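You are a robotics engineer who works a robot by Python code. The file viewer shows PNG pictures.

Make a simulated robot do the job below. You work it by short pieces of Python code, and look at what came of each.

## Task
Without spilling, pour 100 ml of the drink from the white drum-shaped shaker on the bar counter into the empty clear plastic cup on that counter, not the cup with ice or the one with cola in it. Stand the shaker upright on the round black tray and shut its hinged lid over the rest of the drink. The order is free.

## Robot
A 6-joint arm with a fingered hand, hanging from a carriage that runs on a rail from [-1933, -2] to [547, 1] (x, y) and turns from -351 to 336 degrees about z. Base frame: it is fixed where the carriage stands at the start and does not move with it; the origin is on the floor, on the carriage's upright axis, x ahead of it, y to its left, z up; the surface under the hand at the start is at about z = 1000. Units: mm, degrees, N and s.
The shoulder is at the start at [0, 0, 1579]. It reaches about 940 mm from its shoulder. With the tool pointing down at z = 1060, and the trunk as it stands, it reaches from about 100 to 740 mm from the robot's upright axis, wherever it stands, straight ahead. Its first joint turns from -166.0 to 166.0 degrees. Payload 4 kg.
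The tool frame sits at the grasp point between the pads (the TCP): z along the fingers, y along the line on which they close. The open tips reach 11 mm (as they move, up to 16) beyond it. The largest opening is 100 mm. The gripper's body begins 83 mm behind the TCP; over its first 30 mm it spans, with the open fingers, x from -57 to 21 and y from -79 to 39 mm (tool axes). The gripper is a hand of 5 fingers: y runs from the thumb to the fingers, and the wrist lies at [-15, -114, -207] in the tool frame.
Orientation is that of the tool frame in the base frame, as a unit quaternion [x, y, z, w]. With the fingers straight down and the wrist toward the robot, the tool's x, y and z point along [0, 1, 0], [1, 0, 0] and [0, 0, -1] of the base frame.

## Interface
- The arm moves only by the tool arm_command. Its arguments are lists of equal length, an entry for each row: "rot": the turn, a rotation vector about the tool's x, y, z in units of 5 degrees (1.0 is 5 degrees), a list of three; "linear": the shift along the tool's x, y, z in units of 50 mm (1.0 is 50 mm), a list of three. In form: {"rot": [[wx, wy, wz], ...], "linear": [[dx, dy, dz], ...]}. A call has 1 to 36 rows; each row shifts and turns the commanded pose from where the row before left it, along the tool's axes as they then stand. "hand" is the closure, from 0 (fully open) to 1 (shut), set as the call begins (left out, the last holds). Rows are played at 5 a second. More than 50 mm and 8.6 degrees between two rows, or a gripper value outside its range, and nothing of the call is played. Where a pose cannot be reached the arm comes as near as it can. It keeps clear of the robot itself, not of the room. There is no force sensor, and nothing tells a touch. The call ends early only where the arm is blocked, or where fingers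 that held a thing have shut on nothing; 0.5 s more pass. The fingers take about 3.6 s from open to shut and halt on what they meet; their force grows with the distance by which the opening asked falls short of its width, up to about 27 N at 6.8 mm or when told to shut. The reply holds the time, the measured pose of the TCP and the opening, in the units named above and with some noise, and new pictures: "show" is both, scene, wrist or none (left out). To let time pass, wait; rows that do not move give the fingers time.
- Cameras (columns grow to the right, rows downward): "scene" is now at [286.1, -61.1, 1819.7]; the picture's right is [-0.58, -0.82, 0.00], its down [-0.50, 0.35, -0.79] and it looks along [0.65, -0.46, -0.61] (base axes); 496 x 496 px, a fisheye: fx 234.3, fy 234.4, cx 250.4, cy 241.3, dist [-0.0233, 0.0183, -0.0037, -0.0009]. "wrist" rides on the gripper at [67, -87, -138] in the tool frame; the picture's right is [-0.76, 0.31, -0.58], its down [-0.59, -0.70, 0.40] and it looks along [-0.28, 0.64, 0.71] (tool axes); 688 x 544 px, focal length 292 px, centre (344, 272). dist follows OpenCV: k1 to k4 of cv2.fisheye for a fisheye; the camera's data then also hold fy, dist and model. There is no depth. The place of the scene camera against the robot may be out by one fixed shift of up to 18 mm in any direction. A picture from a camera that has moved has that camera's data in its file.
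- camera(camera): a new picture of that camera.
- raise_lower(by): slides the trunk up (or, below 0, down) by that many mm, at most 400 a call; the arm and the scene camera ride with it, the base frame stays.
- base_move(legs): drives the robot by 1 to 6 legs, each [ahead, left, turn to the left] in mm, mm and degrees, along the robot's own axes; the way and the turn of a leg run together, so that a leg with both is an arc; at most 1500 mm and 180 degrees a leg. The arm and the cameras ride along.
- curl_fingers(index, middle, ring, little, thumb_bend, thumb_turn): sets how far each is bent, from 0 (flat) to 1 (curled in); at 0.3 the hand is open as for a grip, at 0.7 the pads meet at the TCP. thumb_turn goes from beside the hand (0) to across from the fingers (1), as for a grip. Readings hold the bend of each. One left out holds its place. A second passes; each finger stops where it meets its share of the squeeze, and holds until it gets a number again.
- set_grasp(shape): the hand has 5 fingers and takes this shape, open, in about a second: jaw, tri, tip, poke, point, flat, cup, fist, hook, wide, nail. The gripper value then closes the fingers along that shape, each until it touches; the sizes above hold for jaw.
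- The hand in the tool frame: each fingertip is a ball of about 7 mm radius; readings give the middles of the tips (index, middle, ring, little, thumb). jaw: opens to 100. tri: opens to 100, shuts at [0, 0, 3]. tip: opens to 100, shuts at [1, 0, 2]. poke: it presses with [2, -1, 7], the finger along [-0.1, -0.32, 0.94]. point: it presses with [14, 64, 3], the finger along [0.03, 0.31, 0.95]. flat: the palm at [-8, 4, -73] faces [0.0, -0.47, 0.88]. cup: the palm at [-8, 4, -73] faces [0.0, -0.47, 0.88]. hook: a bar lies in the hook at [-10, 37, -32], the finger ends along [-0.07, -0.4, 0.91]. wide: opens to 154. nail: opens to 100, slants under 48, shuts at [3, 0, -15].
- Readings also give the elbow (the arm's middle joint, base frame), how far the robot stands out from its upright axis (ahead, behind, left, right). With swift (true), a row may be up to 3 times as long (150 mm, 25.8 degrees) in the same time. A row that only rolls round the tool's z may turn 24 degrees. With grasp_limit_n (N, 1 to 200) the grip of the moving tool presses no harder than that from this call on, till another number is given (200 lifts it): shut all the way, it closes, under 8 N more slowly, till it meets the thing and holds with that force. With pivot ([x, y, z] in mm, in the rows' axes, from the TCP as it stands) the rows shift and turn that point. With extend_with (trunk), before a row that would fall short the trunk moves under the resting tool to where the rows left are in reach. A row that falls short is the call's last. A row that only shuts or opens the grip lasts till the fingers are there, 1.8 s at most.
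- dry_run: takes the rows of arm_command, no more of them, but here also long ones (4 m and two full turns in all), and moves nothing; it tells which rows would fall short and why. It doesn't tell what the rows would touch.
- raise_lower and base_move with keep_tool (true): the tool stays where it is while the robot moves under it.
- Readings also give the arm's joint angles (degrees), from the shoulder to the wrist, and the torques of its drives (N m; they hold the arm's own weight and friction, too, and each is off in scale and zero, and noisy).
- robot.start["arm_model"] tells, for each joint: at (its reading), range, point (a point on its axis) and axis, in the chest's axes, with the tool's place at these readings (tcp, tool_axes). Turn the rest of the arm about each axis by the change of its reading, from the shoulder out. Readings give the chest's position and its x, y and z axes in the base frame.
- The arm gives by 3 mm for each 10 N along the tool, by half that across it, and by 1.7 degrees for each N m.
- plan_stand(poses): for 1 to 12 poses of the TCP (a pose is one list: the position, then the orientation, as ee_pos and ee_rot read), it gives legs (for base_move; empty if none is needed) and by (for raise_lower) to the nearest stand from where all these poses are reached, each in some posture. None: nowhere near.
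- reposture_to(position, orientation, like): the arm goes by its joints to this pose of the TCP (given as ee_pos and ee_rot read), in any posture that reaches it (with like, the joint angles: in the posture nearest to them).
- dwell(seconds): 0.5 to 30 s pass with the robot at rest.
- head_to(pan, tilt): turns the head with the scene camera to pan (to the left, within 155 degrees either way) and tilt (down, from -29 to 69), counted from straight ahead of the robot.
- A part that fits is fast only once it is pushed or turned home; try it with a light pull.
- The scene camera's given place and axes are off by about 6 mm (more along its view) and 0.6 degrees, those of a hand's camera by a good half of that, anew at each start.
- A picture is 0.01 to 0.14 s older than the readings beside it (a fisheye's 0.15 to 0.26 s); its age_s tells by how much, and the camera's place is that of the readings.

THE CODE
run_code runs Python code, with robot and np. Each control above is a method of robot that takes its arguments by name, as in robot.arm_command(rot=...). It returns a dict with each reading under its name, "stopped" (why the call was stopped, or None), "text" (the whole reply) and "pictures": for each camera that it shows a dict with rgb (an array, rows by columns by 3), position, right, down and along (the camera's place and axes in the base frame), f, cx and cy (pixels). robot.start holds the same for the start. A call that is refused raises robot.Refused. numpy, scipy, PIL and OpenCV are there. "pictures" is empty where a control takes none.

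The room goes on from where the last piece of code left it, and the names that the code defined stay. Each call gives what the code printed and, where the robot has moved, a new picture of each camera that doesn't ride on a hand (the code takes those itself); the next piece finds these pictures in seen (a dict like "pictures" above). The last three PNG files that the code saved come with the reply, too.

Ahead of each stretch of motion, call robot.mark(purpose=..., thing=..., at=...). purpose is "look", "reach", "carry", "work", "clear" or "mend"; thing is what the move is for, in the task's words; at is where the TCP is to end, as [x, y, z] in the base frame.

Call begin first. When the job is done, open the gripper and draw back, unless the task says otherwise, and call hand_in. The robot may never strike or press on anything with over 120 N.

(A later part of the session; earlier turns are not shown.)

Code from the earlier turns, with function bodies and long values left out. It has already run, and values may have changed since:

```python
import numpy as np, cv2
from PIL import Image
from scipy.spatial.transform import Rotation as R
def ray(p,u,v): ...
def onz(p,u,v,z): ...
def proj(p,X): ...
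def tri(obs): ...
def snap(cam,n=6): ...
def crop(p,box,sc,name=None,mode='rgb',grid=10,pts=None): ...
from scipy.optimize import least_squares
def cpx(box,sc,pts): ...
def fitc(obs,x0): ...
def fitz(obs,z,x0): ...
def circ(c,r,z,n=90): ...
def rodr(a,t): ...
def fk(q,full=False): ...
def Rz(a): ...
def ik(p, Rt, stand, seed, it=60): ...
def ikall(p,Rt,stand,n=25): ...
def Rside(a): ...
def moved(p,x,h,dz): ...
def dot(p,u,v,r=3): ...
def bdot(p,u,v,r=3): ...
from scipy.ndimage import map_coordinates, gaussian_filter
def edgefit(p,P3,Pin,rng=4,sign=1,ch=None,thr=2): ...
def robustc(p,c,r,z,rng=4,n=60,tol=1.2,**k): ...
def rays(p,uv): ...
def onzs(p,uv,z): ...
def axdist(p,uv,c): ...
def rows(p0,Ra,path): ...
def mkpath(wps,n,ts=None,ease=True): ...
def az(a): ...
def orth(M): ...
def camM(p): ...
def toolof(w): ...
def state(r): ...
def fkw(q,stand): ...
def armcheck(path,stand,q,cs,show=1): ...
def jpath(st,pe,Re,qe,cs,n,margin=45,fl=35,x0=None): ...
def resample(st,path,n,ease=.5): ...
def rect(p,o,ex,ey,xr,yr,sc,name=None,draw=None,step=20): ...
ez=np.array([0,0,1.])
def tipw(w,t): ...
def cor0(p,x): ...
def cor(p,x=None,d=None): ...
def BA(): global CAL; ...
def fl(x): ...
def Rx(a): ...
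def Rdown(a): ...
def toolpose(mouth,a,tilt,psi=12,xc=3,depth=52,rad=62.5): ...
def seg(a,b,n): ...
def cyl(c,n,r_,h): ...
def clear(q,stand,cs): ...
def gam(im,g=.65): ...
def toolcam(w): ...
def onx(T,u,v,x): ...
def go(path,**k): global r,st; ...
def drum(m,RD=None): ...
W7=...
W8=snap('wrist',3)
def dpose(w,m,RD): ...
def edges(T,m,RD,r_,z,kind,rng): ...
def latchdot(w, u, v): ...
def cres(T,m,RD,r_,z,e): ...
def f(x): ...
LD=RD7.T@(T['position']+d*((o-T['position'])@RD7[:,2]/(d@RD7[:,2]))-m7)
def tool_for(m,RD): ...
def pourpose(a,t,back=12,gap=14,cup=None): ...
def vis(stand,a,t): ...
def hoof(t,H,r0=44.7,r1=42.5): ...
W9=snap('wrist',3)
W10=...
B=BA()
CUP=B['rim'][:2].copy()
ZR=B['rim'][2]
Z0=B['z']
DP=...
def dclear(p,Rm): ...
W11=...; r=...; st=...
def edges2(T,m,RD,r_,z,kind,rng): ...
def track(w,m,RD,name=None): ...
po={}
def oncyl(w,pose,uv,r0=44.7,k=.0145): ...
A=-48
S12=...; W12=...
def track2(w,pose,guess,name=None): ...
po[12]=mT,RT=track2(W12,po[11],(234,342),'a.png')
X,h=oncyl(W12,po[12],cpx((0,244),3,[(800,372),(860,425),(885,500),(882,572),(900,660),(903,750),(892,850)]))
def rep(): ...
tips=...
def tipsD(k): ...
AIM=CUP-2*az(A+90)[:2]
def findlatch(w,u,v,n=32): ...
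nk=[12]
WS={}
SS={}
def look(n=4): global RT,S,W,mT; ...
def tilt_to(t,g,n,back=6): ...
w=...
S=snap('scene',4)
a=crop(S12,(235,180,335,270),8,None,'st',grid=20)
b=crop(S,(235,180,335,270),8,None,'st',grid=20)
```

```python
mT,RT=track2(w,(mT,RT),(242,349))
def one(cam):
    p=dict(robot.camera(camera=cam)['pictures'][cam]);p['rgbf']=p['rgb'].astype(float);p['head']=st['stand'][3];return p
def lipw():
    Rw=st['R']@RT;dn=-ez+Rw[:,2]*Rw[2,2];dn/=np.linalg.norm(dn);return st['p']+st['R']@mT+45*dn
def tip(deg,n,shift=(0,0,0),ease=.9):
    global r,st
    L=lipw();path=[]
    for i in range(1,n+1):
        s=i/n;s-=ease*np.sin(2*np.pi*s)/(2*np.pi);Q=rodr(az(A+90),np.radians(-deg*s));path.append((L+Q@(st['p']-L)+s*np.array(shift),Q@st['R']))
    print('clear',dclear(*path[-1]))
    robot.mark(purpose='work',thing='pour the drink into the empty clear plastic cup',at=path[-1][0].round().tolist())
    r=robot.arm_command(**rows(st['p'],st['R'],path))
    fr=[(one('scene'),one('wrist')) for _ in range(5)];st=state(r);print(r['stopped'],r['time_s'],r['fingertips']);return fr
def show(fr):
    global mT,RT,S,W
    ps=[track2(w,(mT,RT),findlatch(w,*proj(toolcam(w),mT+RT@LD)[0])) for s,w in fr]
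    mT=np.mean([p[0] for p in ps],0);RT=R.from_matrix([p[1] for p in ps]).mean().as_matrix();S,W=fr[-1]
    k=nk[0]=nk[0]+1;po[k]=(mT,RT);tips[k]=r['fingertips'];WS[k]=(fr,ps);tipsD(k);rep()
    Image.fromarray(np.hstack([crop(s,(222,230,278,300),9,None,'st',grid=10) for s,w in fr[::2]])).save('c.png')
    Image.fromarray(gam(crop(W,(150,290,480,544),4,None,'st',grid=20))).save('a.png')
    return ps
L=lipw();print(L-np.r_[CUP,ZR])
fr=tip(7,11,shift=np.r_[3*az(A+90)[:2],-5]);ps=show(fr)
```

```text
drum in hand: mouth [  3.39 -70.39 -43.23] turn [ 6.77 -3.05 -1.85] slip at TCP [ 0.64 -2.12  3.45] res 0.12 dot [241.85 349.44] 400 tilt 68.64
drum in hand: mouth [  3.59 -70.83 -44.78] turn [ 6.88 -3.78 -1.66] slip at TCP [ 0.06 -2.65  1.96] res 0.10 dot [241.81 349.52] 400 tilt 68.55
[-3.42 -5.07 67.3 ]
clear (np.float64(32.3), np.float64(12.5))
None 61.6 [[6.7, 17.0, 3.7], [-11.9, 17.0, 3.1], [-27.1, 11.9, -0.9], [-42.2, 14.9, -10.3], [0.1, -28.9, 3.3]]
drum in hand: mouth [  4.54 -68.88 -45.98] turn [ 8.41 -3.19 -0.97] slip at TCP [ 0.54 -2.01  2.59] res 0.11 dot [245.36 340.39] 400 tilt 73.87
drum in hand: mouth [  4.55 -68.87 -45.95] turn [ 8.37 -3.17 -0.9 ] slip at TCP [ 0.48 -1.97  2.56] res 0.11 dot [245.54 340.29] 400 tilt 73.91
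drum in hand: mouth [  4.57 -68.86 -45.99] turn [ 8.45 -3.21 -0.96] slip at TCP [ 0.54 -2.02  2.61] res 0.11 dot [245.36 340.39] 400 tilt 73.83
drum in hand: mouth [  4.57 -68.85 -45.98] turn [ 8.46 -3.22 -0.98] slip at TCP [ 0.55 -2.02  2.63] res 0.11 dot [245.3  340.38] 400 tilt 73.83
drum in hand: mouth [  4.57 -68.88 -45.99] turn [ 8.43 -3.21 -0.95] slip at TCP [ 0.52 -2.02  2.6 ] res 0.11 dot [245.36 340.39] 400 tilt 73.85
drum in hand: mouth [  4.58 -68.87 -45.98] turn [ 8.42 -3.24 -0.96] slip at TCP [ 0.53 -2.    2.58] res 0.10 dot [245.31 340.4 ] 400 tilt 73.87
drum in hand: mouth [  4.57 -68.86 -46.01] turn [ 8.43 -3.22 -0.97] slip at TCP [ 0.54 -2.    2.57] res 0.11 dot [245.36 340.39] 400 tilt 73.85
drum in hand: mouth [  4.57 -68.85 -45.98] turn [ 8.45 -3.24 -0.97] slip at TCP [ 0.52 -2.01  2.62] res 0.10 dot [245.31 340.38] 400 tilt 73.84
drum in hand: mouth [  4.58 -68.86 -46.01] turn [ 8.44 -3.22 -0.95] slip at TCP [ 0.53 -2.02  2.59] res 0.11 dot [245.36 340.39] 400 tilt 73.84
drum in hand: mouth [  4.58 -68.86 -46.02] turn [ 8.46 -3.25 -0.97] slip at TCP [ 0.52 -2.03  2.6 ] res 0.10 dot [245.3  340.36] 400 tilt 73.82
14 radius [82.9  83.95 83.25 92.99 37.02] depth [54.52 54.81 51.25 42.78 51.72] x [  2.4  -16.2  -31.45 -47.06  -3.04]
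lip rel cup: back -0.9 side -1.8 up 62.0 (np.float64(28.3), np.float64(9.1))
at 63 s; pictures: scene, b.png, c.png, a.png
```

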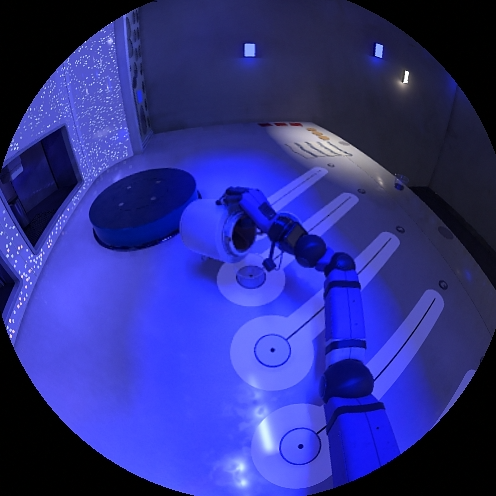

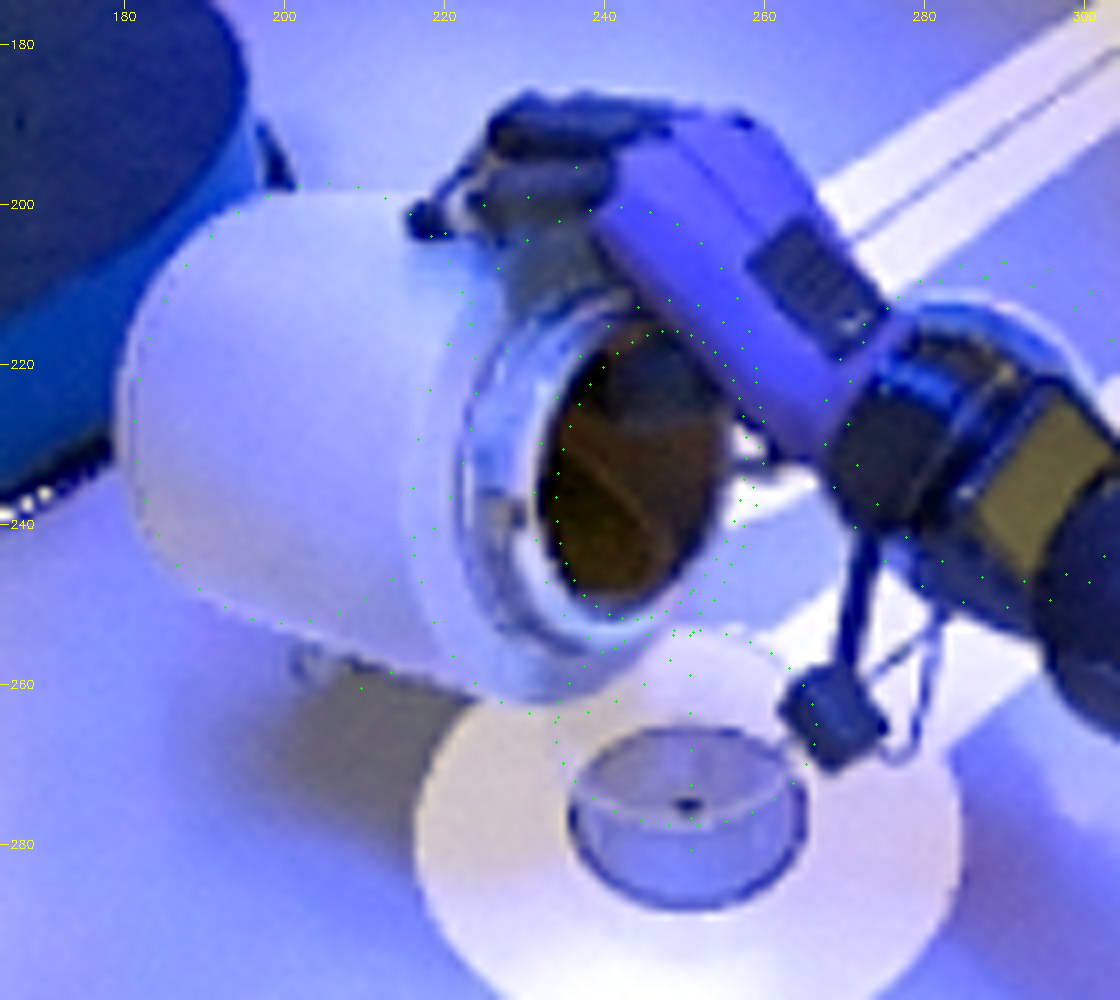

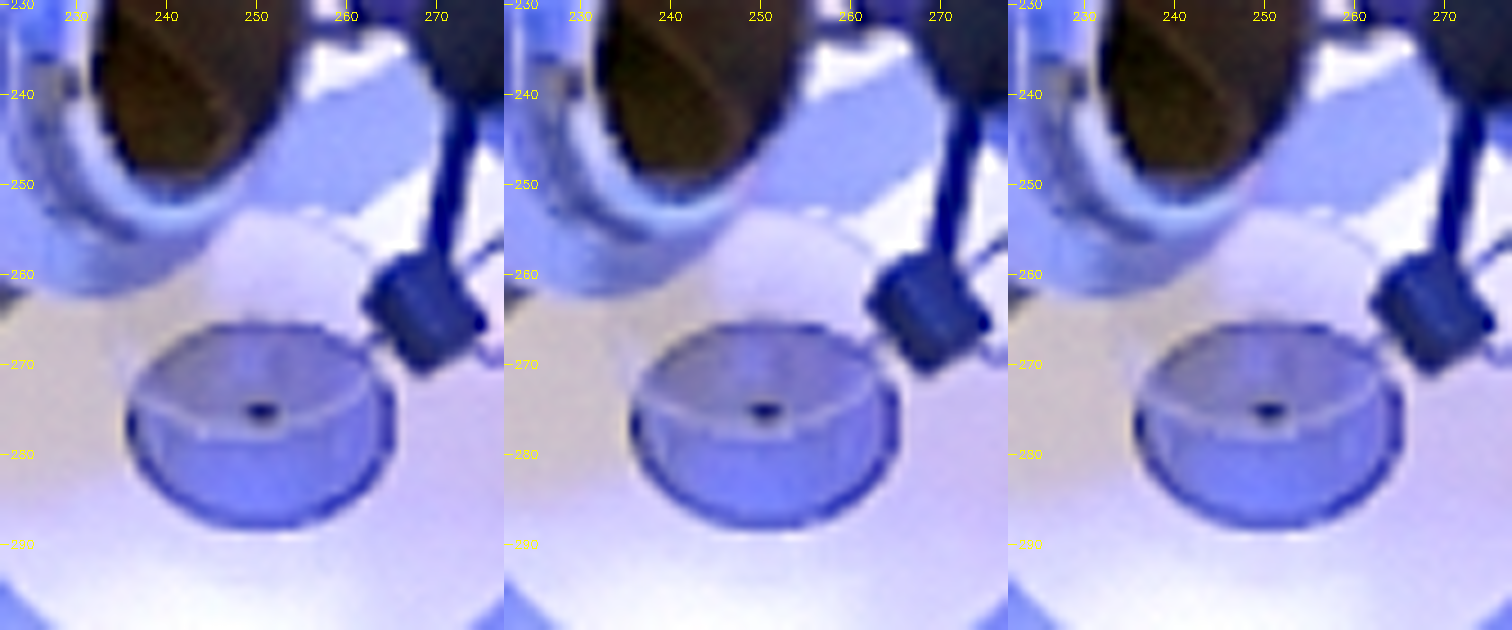

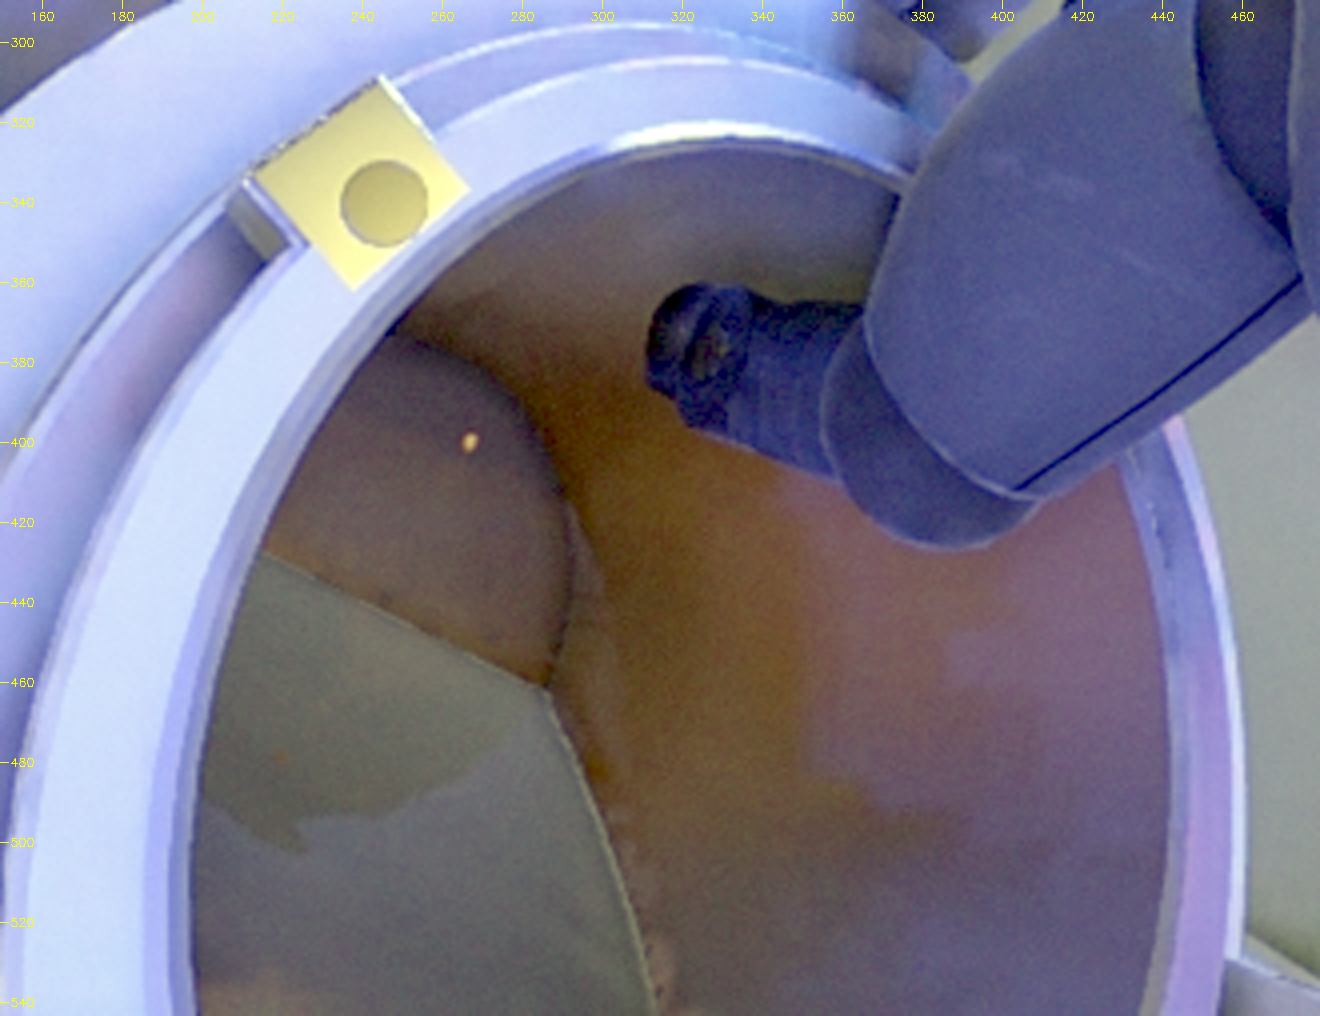

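```python
Sempty=dict(fr[0][0]);Sempty['rgbf']=np.mean([f[0]['rgbf'] for f in fr],0);Wpre=fr[-1][1];ppre_=ps[-1]
import io,contextlib
_t2=track2
def track2(w,pose,g,name=None):
    b=io.StringIO()
    with contextlib.redirect_stdout(b): o=_t2(w,pose,g,name)
    print(b.getvalue().splitlines()[-1]);return o
fr=tip(4.5,7,shift=np.r_[2*az(A)[:2],-3]);ps=show(fr)
```

```text
clear (np.float64(36.0), np.float64(11.8))
None 64.4 [[5.6, 18.7, 4.6], [-11.9, 17.0, 3.1], [-27.4, 11.4, -0.6], [-42.2, 14.9, -10.3], [1.7, -28.0, 3.8]]
drum in hand: mouth [  6.92 -66.46 -47.55] turn [10.22 -2.45  0.81] slip at TCP [ 1.26 -1.27  3.1 ] res 0.11 dot [248.73 325.96] 400 tilt 76.84
drum in hand: mouth [  6.99 -66.46 -47.45] turn [10.24 -2.42  0.86] slip at TCP [ 1.3  -1.3   3.23] res 0.11 dot [248.54 325.91] 400 tilt 76.77
drum in hand: mouth [  4.08 -66.57 -47.4 ] turn [10.29 -2.11 -1.03] slip at TCP [ 0.92 -1.35  3.41] res 0.11 dot [252.3  333.54] 400 tilt 76.73
drum in hand: mouth [  4.08 -66.56 -47.4 ] turn [10.29 -2.1  -1.05] slip at TCP [ 0.94 -1.33  3.41] res 0.11 dot [252.29 333.52] 400 tilt 76.74
drum in hand: mouth [  4.1  -66.56 -47.41] turn [10.29 -2.07 -1.01] slip at TCP [ 0.93 -1.34  3.4 ] res 0.09 dot [252.37 333.43] 400 tilt 76.74
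15 radius [83.82 83.57 82.68 92.69 37.18] depth [54.27 53.29 49.95 40.83 52.34] x [  0.97 -16.55 -32.09 -47.24  -2.35]
lip rel cup: back -1.6 side -1.0 up 63.2 (np.float64(36.6), np.float64(13.1))
at 68 s; pictures: scene, b.png, c.png, a.png
```

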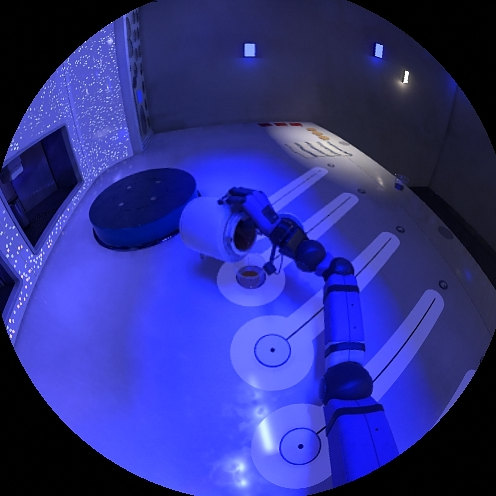

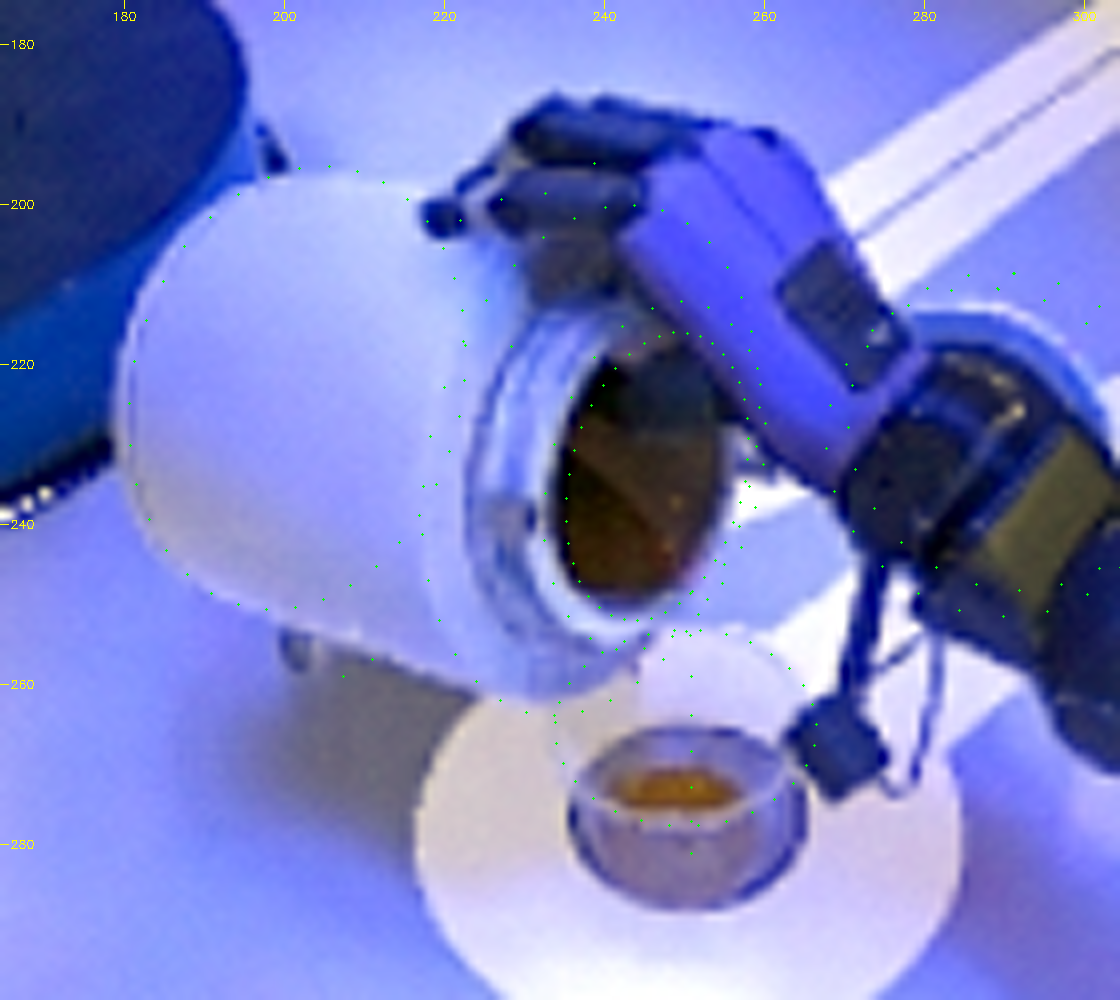

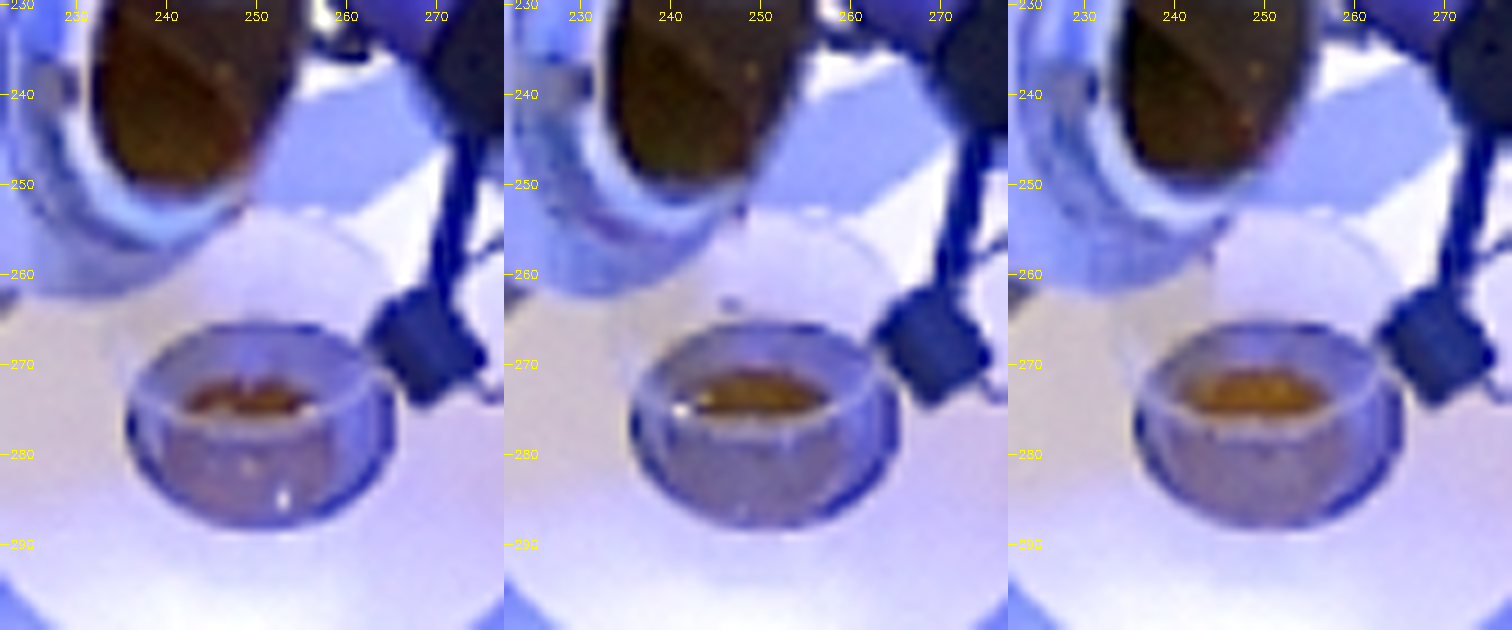

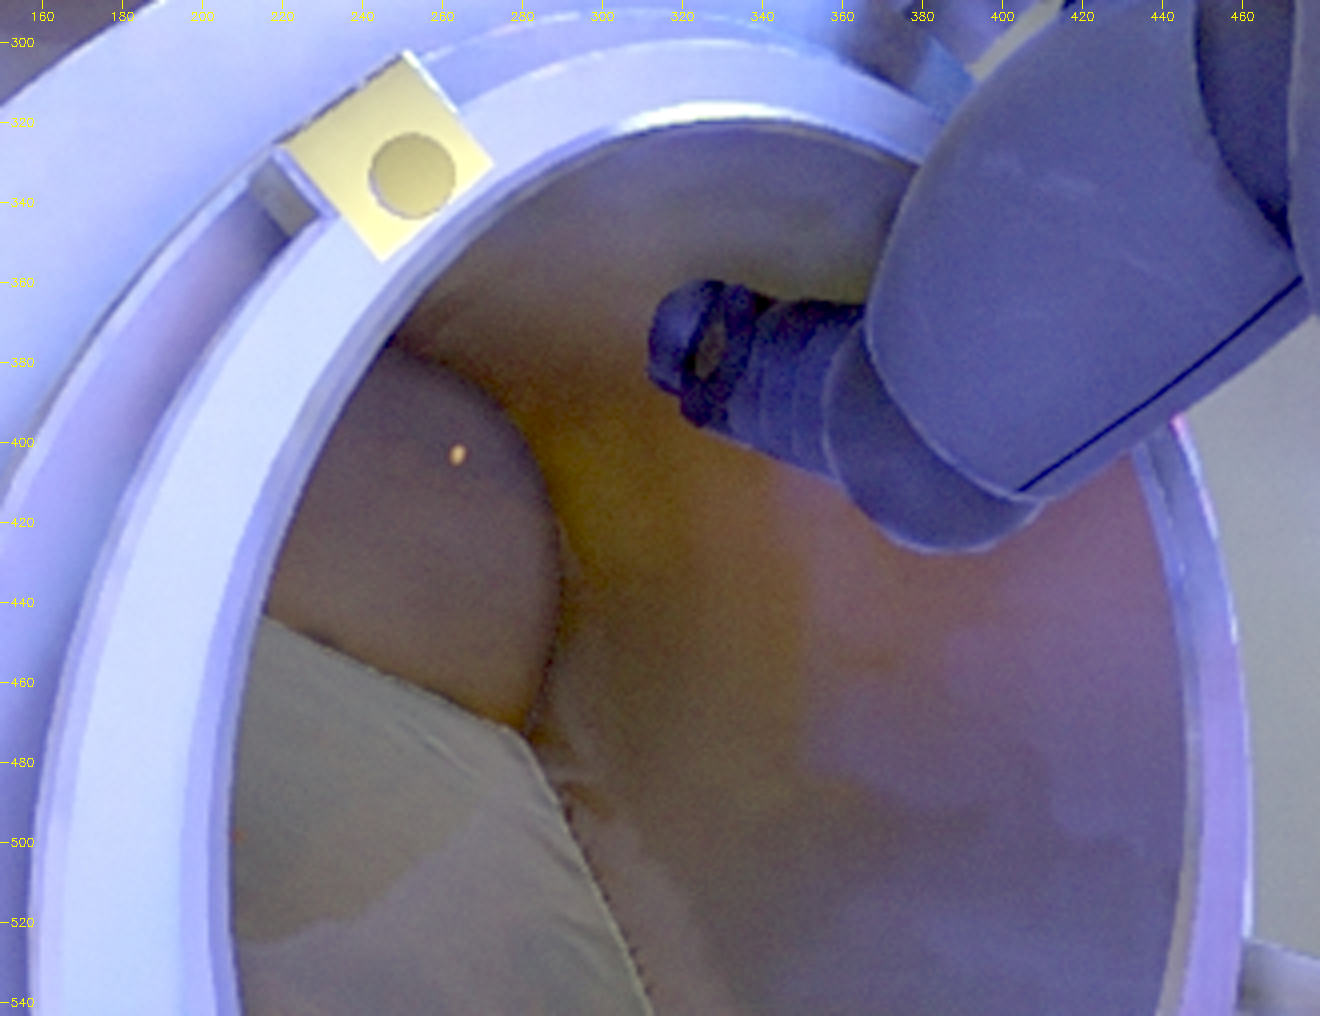

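```python
def cupvol(h,h0=1.5,rb=31.1,k=.157):
    z=np.linspace(h0,h,100);return np.trapezoid(np.pi*(rb+k*z)**2,z)/1000
def offs(S):
    # pixel offset of this frame, tied to the mark under the cup by way of the next mark
    d=np.array(dot(S,*proj(cor(S),B['m3'])[0],3)[1:])-proj(cor(S),B['m3'])[0]
    de=np.array(dot(Sempty,*proj(cor(Sempty),B['m3'])[0],3)[1:])-proj(cor(Sempty),B['m3'])[0]
    d4=np.array(dot(Sempty,250.5,275,2)[1:])-proj(cor(Sempty),B['m4'])[0]
    return d4+d-de
def level(S):
    o=offs(S);b=S['rgbf'][:,247:252,2].mean(1);vs=np.arange(258,276,.05);pr=map_coordinates(b,[vs],order=3);lo=b[272:274].mean()
    i=np.where(pr>(lo+np.median(b[259:263])*.9)/2)[0];i=i[vs[i]<273].max();v=vs[i]
    hs=np.arange(0,50,.25);top=np.array([(proj(cor(S),circ(CUP,31.1+.157*h,Z0+h))+o)[:,1].min() for h in hs]);h=np.interp(-v,-top,hs)
    print('offset',o,'blue',b[260:277].round(),'far edge v %.2f h %.1f vol %.0f'%(v,h,cupvol(h)));return h,o
S=snap('scene',6);S['head']=st['stand'][3];h,o=level(S)
crop(S,(228,248,272,295),22,'c.png','st',grid=5,pts=np.vstack([proj(cor(S),circ(CUP,31.1+.157*h,Z0+h)),proj(cor(S),circ(CUP,45,ZR))])+o)
def svol(hh,t,H=149.5,r0=44.7,k=.0145):
    z=np.linspace(0,H,600);r_=r0-k*z;t=np.radians(t);d=np.clip((hh+z*np.cos(t))/np.sin(t)+r_,0,2*r_)
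    return np.trapezoid(r_**2*np.arccos(1-d/r_)-(r_-d)*np.sqrt(2*r_*d-d*d),z)/1000
def inside(w,pose,uv):
    X,hh=oncyl(w,pose,uv);t=np.degrees(np.arccos(-(toolof(w)[1]@pose[1])[2,2]));print('tilt %.2f'%t,'corner',X[0],'levels',hh,'vol %.0f'%svol(hh.mean(),t),'lip level %.1f'%(-44.7*np.sin(np.radians(t))))
inside(W11,po[11],cpx((0,0),2,[(589,806),(600,860),(603,920),(590,990),(555,1048)]))
inside(W12,po[12],cpx((0,244),3,[(882,572),(900,660),(903,750),(892,850)]))
inside(Wpre,ppre_,cpx((150,290),4,[(548,692),(588,785),(625,890),(655,1000)]))
inside(fr[-1][1],ps[-1],cpx((150,290),4,[(525,735),(565,815),(612,915),(650,1005)]))
print([(t,round(hoof(t,149.5))) for t in np.arange(73,83,1.)])
```

```text
offset [-1.24 -0.97] blue [255. 255. 250. 243. 228. 206. 180. 192. 197. 187. 154.  93.  61.  52.  53.  63. 110.] far edge v 270.20 h 7.9 vol 20
tilt 50.87 corner [-33.96  25.65 147.54] levels [-73.43 -75.48 -74.59 -73.77 -74.49] vol 191 lip level -34.7
tilt 63.17 corner [-40.85  11.85 149.5 ] levels [-56.79 -57.34 -57.55 -56.79] vol 184 lip level -39.9
tilt 73.82 corner [-42.45  -1.93 152.12] levels [-42.58 -43.3  -43.66 -43.79] vol 170 lip level -42.9
tilt 76.74 corner [-41.95  -7.11 148.26] levels [-39.42 -40.74 -41.47 -41.77] vol 155 lip level -43.5
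[(np.float64(73.0), 188), (np.float64(74.0), 171), (np.float64(75.0), 155), (np.float64(76.0), 140), (np.float64(77.0), 124), (np.float64(78.0), 110), (np.float64(79.0), 96), (np.float64(80.0), 82), (np.float64(81.0), 70), (np.float64(82.0), 57)]
at 74 s; pictures: c.png
```

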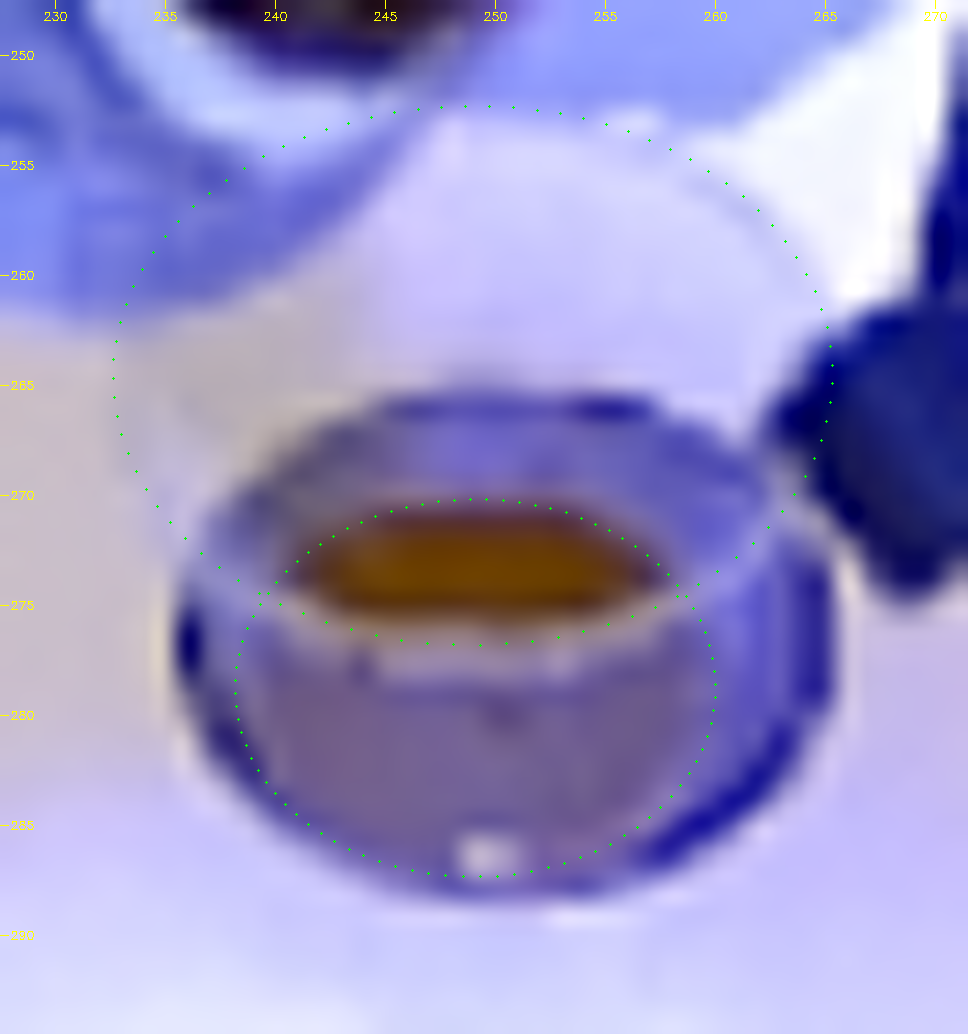

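```python
fr=tip(5.0,8,shift=np.r_[-1*az(A)[:2],-4]);ps=show(fr)
S=snap('scene',5);S['head']=st['stand'][3];h,o=level(S)
crop(S,(228,248,272,295),22,'b.png','st',grid=5,pts=np.vstack([proj(cor(S),circ(CUP,31.1+.157*h,Z0+h)),proj(cor(S),circ(CUP,45,ZR))])+o)
Wl=one('wrist');pl=track2(Wl,(mT,RT),findlatch(Wl,*proj(toolcam(Wl),mT+RT@LD)[0]))
Image.fromarray(gam(crop(Wl,(150,290,480,544),4,None,'st',grid=20))).save('a.png')
```

```text
clear (np.float64(44.9), np.float64(14.6))
None 76.3 [[6.3, 17.0, 3.6], [-11.9, 17.0, 3.1], [-27.1, 12.0, 1.0], [-42.2, 14.9, -10.3], [-0.1, -28.5, 3.5]]
drum in hand: mouth [  4.14 -66.46 -47.75] turn [10.45 -2.31 -1.23] slip at TCP [ 1.06 -1.36  3.23] res 0.14 dot [252.04 333.46] 400 tilt 81.68
drum in hand: mouth [  4.83 -66.71 -47.68] turn [10.29 -2.26 -0.73] slip at TCP [ 1.18 -1.5   3.12] res 0.12 dot [250.86 332.07] 400 tilt 81.83
drum in hand: mouth [  4.88 -66.67 -47.66] turn [10.3  -2.33 -0.77] slip at TCP [ 1.22 -1.45  3.13] res 0.11 dot [250.62 332.  ] 400 tilt 81.83
drum in hand: mouth [  4.85 -66.69 -47.66] turn [10.32 -2.32 -0.76] slip at TCP [ 1.2  -1.5   3.16] res 0.11 dot [250.66 332.07] 400 tilt 81.81
drum in hand: mouth [  4.85 -66.7  -47.68] turn [10.34 -2.3  -0.74] slip at TCP [ 1.18 -1.52  3.15] res 0.12 dot [250.82 332.2 ] 400 tilt 81.80
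16 radius [82.37 83.64 83.03 92.57 36.95] depth [53.34 53.44 51.7  40.98 52.28] x [  1.38 -16.82 -31.96 -47.49  -3.98]
lip rel cup: back 0.2 side -4.4 up 60.1 (np.float64(45.7), np.float64(15.5))
offset [-1.17 -0.96] blue [254. 253. 253. 244. 198. 122.  68.  51.  48.  50.  52.  53.  56.  58.  62.  72. 110.] far edge v 264.70 h 29.7 vol 100
drum in hand: mouth [  5.31 -66.11 -48.08] turn [10.79 -2.86  0.12] slip at TCP [ 0.15 -1.38  3.21] res 0.12 dot [251.99 328.73] 400 tilt 81.35
at 86 s; pictures: scene, c.png, b.png, a.png
```

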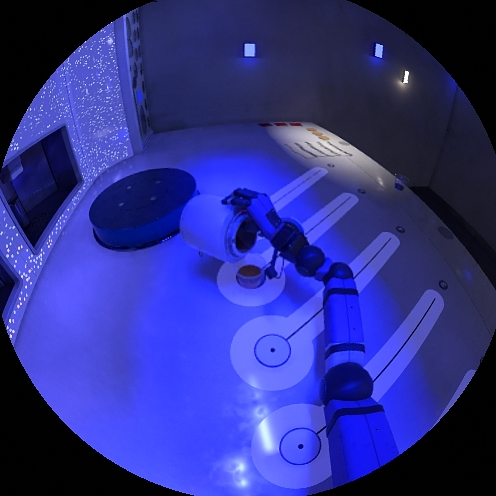

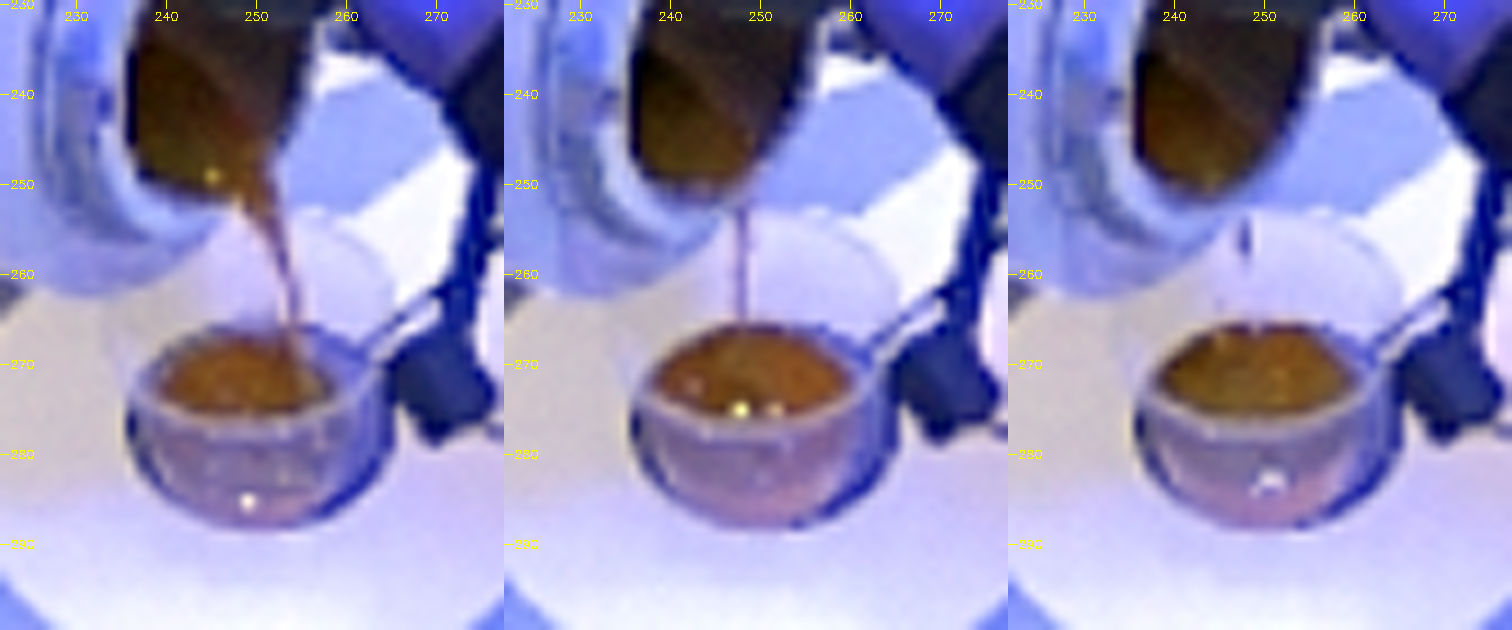

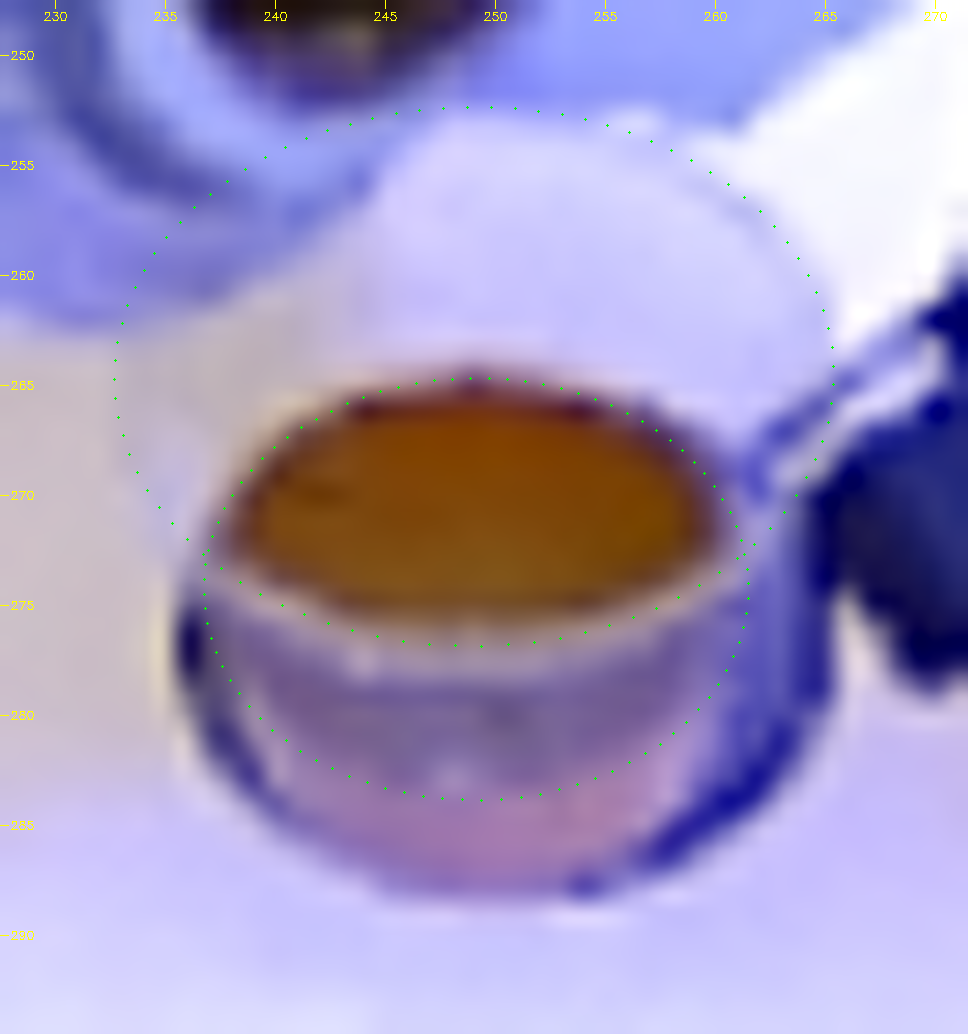

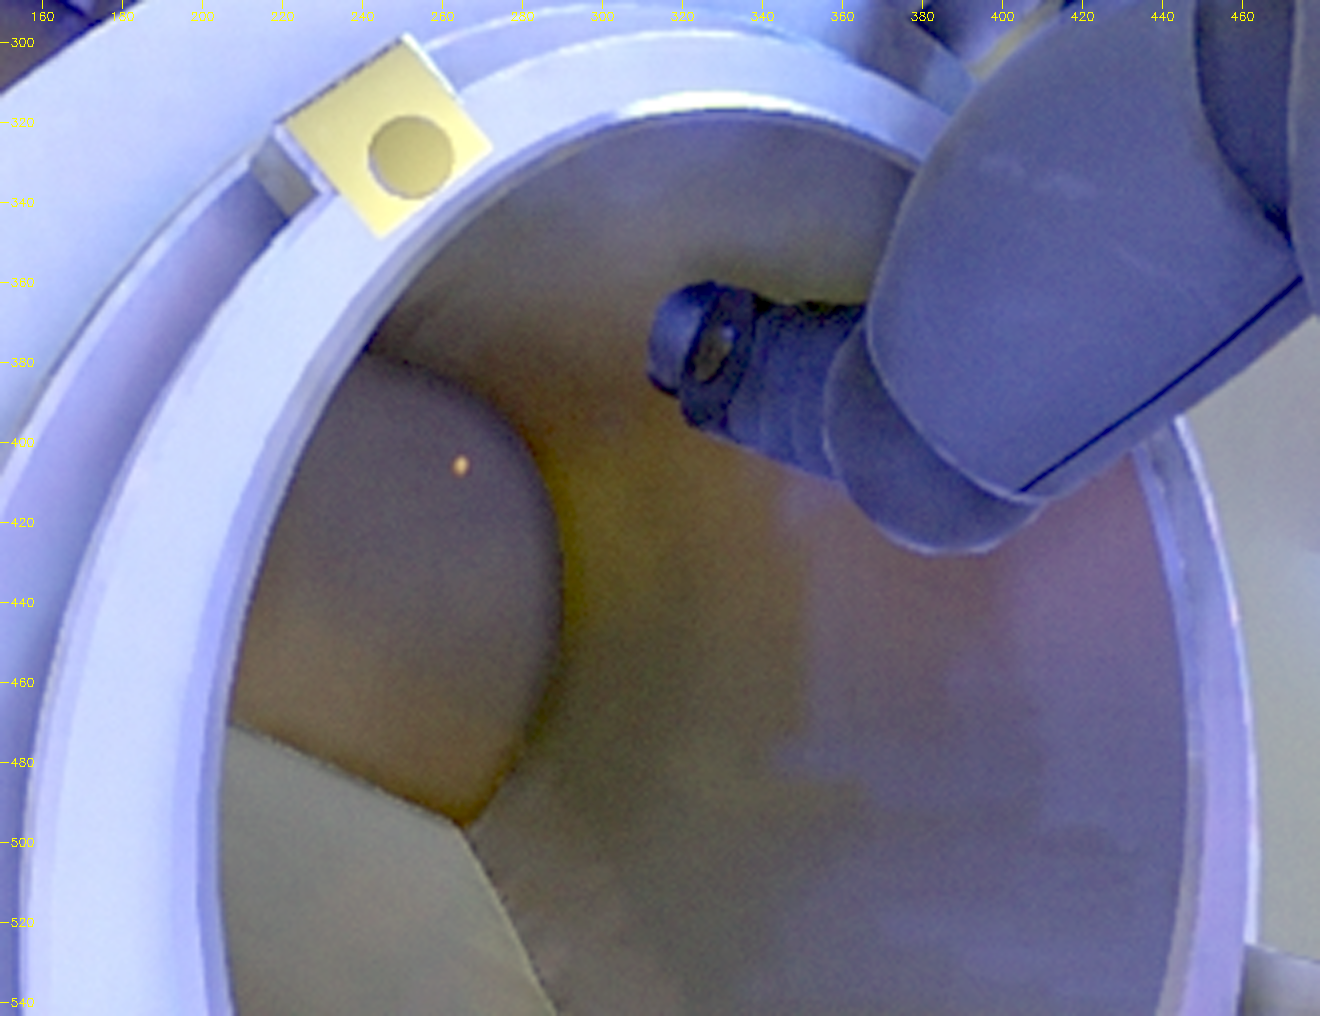

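```python
uv=cpx((150,290),4,[(465,828),(495,885),(527,950),(552,1005)])
inside(Wl,pl,uv)
X,hh=oncyl(Wl,pl,uv);rem=svol(hh.mean(),81.35)
if rem<88:
    fr=tip(-15,9,shift=np.r_[-3*az(A)[:2],12]);ps=show(fr[-2:])
    S=snap('scene',8);S['head']=st['stand'][3];h,o=level(S);Sfull=S
    crop(S,(228,248,272,295),22,'c.png','st',grid=5,pts=np.vstack([proj(cor(S),circ(CUP,31.1+.157*h,Z0+h,40)),proj(cor(S),circ(CUP,31.3,Z0+1.5,30))])+o)
```

```text
tilt 81.35 corner [-36.94 -21.07 150.  ] levels [-42.51 -43.03 -43.41 -43.63] vol 74 lip level -44.2
clear (np.float64(23.0), np.float64(9.6))
None 88.8 [[6.0, 17.6, 4.6], [-11.9, 17.0, 3.1], [-27.1, 12.0, 1.0], [-42.2, 14.9, -10.3], [-1.0, -28.8, 3.2]]
drum in hand: mouth [  3.39 -66.97 -47.12] turn [10.47 -3.09 -1.56] slip at TCP [ 0.09 -1.87  3.84] res 0.14 dot [251.01 338.45] 400 tilt 66.73
drum in hand: mouth [  3.38 -66.97 -47.14] turn [10.61 -3.1  -1.56] slip at TCP [ 0.06 -2.    3.99] res 0.11 dot [251.   338.48] 400 tilt 66.58
17 radius [83.53 83.82 82.82 92.1  37.09] depth [53.45 52.75 51.22 40.68 51.32] x [  1.89 -16.03 -31.12 -46.81  -3.47]
lip rel cup: back -3.5 side -4.7 up 69.0 (np.float64(19.4), np.float64(6.5))
offset [-1.13 -0.9 ] blue [254. 254. 251. 235. 167.  78.  56.  49.  49.  51.  54.  57.  59.  62.  65.  74. 112.] far edge v 264.20 h 31.6 vol 108
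at 89 s; pictures: scene, b.png, a.png, c.png
```

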